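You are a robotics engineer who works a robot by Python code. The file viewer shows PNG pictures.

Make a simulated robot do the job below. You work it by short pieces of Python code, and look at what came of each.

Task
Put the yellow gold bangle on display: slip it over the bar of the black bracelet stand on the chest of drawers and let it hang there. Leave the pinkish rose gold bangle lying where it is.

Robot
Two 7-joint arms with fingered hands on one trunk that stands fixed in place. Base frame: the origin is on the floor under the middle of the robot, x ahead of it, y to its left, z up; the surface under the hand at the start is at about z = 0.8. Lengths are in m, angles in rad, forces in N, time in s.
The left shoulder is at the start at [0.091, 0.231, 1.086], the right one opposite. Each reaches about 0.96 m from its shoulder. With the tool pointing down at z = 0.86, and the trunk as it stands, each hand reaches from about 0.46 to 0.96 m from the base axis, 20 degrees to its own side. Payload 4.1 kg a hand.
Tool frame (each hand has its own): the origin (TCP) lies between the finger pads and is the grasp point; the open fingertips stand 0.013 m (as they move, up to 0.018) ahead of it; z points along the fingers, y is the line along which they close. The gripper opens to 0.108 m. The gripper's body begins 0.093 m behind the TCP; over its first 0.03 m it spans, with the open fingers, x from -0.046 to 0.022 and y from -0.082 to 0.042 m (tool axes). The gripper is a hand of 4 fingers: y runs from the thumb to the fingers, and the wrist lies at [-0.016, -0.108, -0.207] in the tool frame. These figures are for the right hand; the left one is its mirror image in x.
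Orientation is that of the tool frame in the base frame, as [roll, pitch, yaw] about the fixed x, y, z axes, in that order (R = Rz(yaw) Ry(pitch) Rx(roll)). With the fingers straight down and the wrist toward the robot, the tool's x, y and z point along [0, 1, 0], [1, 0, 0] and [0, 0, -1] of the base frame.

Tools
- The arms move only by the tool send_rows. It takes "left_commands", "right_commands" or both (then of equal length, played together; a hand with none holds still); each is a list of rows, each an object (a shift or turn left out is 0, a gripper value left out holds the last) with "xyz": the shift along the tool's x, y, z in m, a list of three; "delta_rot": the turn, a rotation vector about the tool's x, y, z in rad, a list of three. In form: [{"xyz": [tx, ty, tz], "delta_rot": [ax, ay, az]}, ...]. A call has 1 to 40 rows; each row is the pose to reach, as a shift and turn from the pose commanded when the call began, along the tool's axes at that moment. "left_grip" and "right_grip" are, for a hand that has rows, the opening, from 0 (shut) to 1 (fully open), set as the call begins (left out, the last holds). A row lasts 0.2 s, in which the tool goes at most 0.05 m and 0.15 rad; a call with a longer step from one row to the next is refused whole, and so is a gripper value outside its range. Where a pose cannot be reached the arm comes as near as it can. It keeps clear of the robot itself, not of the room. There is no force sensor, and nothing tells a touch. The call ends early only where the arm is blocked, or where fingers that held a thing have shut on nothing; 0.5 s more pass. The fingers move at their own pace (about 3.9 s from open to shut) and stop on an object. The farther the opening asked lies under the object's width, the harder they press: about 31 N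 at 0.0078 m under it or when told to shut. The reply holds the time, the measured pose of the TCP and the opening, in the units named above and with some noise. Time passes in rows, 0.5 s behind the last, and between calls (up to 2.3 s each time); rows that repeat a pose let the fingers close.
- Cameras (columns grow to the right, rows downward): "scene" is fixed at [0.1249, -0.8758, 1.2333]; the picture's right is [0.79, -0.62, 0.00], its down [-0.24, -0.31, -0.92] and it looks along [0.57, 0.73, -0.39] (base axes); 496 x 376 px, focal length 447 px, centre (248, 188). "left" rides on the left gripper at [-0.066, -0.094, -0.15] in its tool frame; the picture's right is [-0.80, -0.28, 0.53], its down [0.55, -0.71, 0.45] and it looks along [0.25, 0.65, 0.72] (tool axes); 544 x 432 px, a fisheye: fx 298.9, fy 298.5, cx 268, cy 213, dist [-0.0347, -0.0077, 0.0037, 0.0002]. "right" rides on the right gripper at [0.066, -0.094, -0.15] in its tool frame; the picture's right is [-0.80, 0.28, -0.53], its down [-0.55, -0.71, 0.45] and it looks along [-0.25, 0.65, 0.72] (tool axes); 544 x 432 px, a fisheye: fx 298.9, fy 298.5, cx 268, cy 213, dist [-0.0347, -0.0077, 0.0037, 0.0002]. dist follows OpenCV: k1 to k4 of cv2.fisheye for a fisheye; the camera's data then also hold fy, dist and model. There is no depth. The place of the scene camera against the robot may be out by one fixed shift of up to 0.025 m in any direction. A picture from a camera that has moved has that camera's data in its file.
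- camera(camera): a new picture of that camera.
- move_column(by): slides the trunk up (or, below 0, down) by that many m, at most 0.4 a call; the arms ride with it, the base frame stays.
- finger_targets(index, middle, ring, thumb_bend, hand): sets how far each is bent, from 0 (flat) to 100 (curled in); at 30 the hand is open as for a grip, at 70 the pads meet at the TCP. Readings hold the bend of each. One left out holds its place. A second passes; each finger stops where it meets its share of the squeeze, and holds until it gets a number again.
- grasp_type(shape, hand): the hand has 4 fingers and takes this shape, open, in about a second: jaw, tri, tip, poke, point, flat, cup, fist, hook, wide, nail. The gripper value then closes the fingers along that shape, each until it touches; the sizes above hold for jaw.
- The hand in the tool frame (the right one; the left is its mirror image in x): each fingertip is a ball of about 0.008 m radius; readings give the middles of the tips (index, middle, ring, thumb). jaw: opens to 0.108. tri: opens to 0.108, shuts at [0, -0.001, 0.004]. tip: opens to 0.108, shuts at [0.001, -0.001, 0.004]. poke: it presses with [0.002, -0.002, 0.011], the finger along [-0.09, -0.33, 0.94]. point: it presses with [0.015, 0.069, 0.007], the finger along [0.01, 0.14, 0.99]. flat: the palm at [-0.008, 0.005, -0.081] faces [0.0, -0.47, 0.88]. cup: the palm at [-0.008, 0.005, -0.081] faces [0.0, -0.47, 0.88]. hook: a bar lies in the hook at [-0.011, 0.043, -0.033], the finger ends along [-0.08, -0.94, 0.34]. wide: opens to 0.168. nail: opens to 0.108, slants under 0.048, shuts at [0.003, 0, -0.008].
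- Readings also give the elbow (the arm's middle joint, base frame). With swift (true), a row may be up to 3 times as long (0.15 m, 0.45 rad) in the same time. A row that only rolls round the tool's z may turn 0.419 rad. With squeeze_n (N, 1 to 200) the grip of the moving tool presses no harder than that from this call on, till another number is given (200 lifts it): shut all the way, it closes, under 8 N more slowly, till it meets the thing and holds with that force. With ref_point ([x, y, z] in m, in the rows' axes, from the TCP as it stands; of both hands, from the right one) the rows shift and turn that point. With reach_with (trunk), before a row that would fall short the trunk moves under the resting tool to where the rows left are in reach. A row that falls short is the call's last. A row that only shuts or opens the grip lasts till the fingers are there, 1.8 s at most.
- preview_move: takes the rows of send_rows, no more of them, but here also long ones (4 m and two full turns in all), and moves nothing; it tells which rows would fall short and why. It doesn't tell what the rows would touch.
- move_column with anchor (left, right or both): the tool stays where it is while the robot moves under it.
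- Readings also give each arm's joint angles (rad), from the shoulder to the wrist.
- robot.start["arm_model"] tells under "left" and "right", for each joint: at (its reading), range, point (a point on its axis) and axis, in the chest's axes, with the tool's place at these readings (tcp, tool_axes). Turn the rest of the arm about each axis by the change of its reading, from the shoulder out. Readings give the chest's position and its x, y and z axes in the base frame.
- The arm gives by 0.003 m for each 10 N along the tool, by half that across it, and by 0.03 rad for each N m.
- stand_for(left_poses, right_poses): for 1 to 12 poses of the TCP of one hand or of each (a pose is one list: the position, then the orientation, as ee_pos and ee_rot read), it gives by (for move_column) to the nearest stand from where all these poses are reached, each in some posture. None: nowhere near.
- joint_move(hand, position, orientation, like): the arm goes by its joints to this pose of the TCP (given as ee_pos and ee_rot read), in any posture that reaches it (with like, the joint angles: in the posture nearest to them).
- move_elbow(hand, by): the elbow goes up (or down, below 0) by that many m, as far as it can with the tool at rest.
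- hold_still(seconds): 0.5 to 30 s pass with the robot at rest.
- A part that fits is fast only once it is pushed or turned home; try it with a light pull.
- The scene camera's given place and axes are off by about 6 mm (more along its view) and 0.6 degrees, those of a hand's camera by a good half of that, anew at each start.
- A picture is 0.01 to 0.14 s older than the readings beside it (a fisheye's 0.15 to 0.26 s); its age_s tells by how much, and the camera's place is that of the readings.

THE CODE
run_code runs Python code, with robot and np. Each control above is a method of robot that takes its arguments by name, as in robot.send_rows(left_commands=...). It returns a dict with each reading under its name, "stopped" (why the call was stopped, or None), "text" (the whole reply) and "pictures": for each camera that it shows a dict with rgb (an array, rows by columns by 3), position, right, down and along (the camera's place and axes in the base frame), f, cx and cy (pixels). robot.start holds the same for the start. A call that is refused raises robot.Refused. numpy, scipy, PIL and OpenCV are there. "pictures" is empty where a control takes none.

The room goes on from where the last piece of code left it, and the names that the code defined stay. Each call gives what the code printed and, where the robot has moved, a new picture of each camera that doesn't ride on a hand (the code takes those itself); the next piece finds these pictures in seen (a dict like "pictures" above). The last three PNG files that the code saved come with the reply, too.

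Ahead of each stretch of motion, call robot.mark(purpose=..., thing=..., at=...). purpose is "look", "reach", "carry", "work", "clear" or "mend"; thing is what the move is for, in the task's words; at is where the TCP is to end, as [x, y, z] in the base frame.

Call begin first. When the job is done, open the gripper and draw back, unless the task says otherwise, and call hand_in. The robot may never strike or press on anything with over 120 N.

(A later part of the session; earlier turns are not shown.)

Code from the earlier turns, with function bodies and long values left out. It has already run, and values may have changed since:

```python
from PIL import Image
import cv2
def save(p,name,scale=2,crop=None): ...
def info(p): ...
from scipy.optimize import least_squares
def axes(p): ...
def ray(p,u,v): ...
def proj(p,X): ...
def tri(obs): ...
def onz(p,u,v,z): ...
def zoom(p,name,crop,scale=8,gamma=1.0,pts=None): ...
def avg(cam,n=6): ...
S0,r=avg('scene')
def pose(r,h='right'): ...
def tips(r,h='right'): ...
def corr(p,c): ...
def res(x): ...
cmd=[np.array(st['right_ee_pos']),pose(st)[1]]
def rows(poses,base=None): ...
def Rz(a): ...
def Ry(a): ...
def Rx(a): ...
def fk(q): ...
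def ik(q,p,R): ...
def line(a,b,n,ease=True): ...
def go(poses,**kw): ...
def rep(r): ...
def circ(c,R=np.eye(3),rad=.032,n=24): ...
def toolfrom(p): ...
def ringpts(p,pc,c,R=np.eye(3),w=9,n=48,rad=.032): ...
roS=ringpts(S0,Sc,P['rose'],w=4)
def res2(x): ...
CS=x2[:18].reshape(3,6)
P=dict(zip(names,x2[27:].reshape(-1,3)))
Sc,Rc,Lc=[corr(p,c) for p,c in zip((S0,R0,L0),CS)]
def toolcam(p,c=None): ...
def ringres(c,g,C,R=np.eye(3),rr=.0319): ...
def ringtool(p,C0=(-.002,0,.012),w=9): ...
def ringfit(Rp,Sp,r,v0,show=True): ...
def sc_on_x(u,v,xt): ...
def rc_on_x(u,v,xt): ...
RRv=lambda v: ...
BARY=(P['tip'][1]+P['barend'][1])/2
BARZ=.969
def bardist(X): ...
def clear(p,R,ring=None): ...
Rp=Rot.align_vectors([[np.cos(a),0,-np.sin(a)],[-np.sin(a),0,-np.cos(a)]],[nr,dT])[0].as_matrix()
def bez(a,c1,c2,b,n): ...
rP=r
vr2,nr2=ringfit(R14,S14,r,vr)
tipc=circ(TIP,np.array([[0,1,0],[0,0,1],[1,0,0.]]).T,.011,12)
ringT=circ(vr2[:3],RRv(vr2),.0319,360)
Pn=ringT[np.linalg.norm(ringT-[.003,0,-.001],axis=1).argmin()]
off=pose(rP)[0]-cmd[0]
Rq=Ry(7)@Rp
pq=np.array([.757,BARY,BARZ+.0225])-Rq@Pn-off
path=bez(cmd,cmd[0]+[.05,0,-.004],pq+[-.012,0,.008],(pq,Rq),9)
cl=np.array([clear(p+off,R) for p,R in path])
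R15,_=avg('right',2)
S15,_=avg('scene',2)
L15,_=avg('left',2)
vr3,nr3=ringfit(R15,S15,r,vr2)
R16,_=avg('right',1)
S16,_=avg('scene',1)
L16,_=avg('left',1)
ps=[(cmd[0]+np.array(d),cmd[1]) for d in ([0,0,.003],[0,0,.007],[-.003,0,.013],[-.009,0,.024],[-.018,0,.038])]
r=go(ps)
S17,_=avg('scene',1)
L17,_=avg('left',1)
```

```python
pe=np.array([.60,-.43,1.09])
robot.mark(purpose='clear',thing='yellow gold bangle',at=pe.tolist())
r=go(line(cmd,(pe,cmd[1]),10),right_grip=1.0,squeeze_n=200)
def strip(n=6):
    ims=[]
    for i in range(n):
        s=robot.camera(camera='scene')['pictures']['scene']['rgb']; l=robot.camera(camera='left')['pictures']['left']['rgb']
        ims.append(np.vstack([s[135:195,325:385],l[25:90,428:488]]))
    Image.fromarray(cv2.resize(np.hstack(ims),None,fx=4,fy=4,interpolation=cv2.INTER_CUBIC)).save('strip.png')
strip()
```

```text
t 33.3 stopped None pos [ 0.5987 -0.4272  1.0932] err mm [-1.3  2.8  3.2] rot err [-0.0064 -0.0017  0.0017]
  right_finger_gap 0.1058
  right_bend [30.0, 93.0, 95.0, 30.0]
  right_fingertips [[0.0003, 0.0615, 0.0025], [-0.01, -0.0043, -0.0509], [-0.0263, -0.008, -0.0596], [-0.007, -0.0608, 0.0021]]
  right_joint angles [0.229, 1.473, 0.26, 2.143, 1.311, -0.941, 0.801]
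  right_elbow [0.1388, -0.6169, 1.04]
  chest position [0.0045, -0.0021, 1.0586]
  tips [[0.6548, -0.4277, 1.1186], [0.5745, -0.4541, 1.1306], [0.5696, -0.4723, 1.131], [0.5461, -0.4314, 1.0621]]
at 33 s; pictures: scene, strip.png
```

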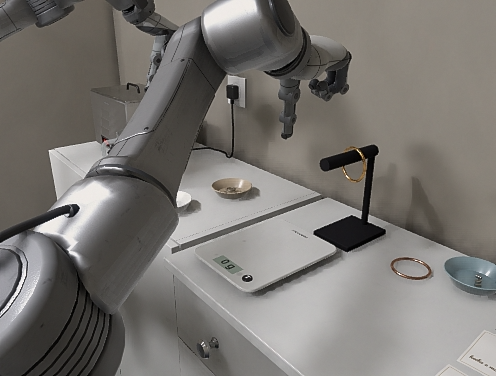

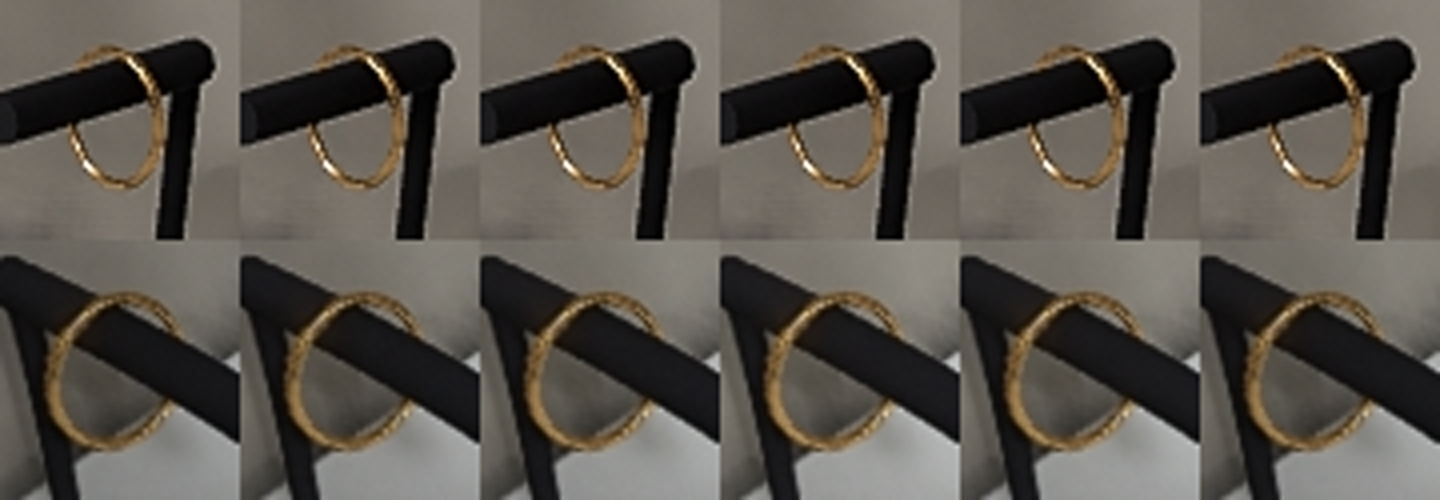

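```python
S18,_=avg('scene',4); L18,_=avg('left',4); R18,_=avg('right',4)
ro=ringpts(S18,Sc,P['rose'],w=4)
for g in (roS,ro): print('rose',least_squares(lambda C:ringres(Sc,g,np.r_[C,P['rose'][2]]),P['rose'][:2],x_scale=.01).x)
print('gold centre',tri([(Sc,354,164),(corr(L18,CS[2]),458,57.5)]))
a=np.hstack([S0['rgb'][120:376,280:496],S18['rgb'][120:376,280:496]])
Image.fromarray(cv2.resize(a,None,fx=3,fy=3,interpolation=cv2.INTER_CUBIC)).save('cmp.png'); save(R18,'r.png',2)
```

```text
rose [ 0.7554 -0.54  ]
rose [ 0.7553 -0.5401]
gold centre (array([ 0.7635, -0.3905,  0.9516]), [0.0006, 0.0006])
at 33 s; pictures: cmp.png, r.png
```

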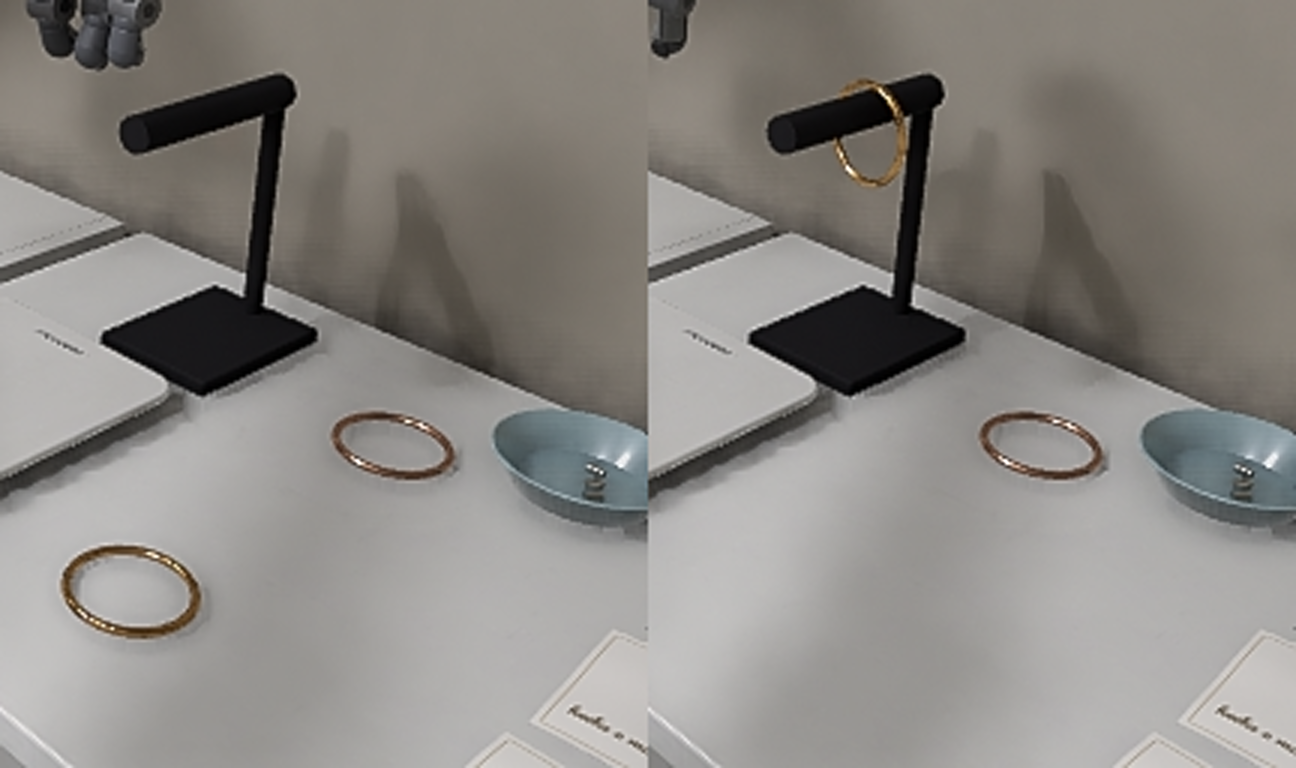

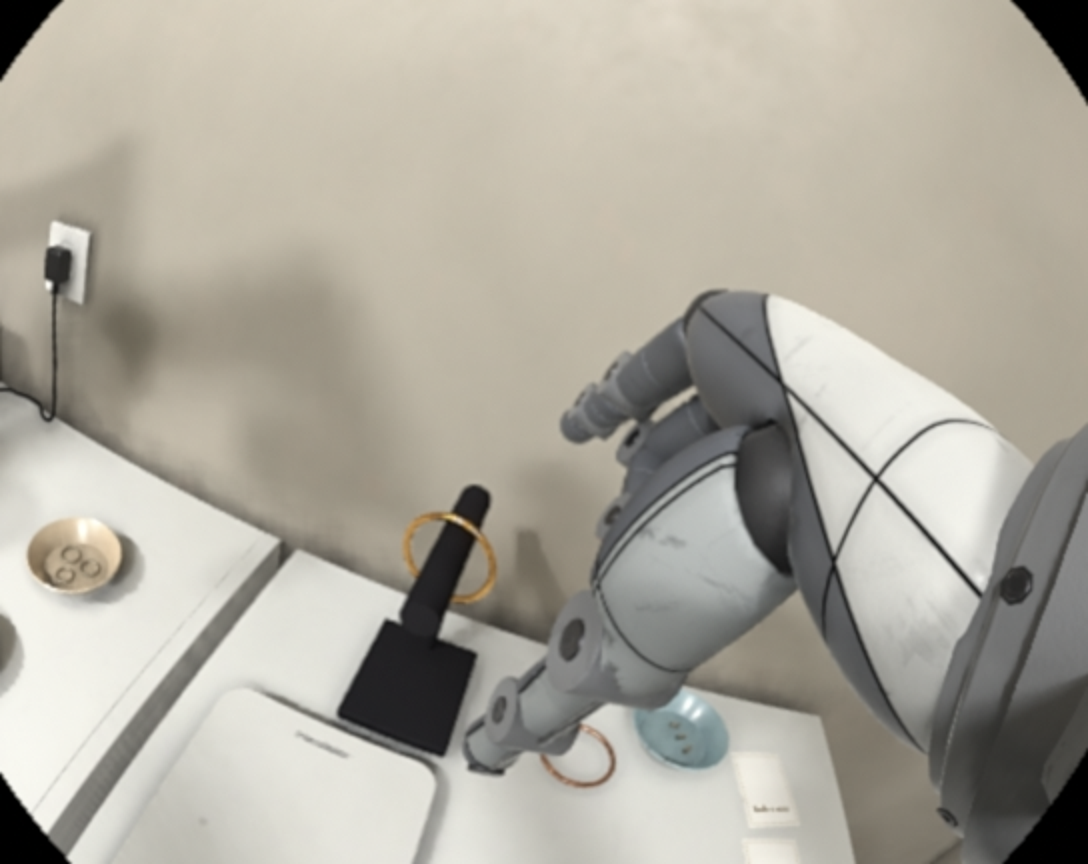

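Request:
hand_in()

```text
Handed in.
```

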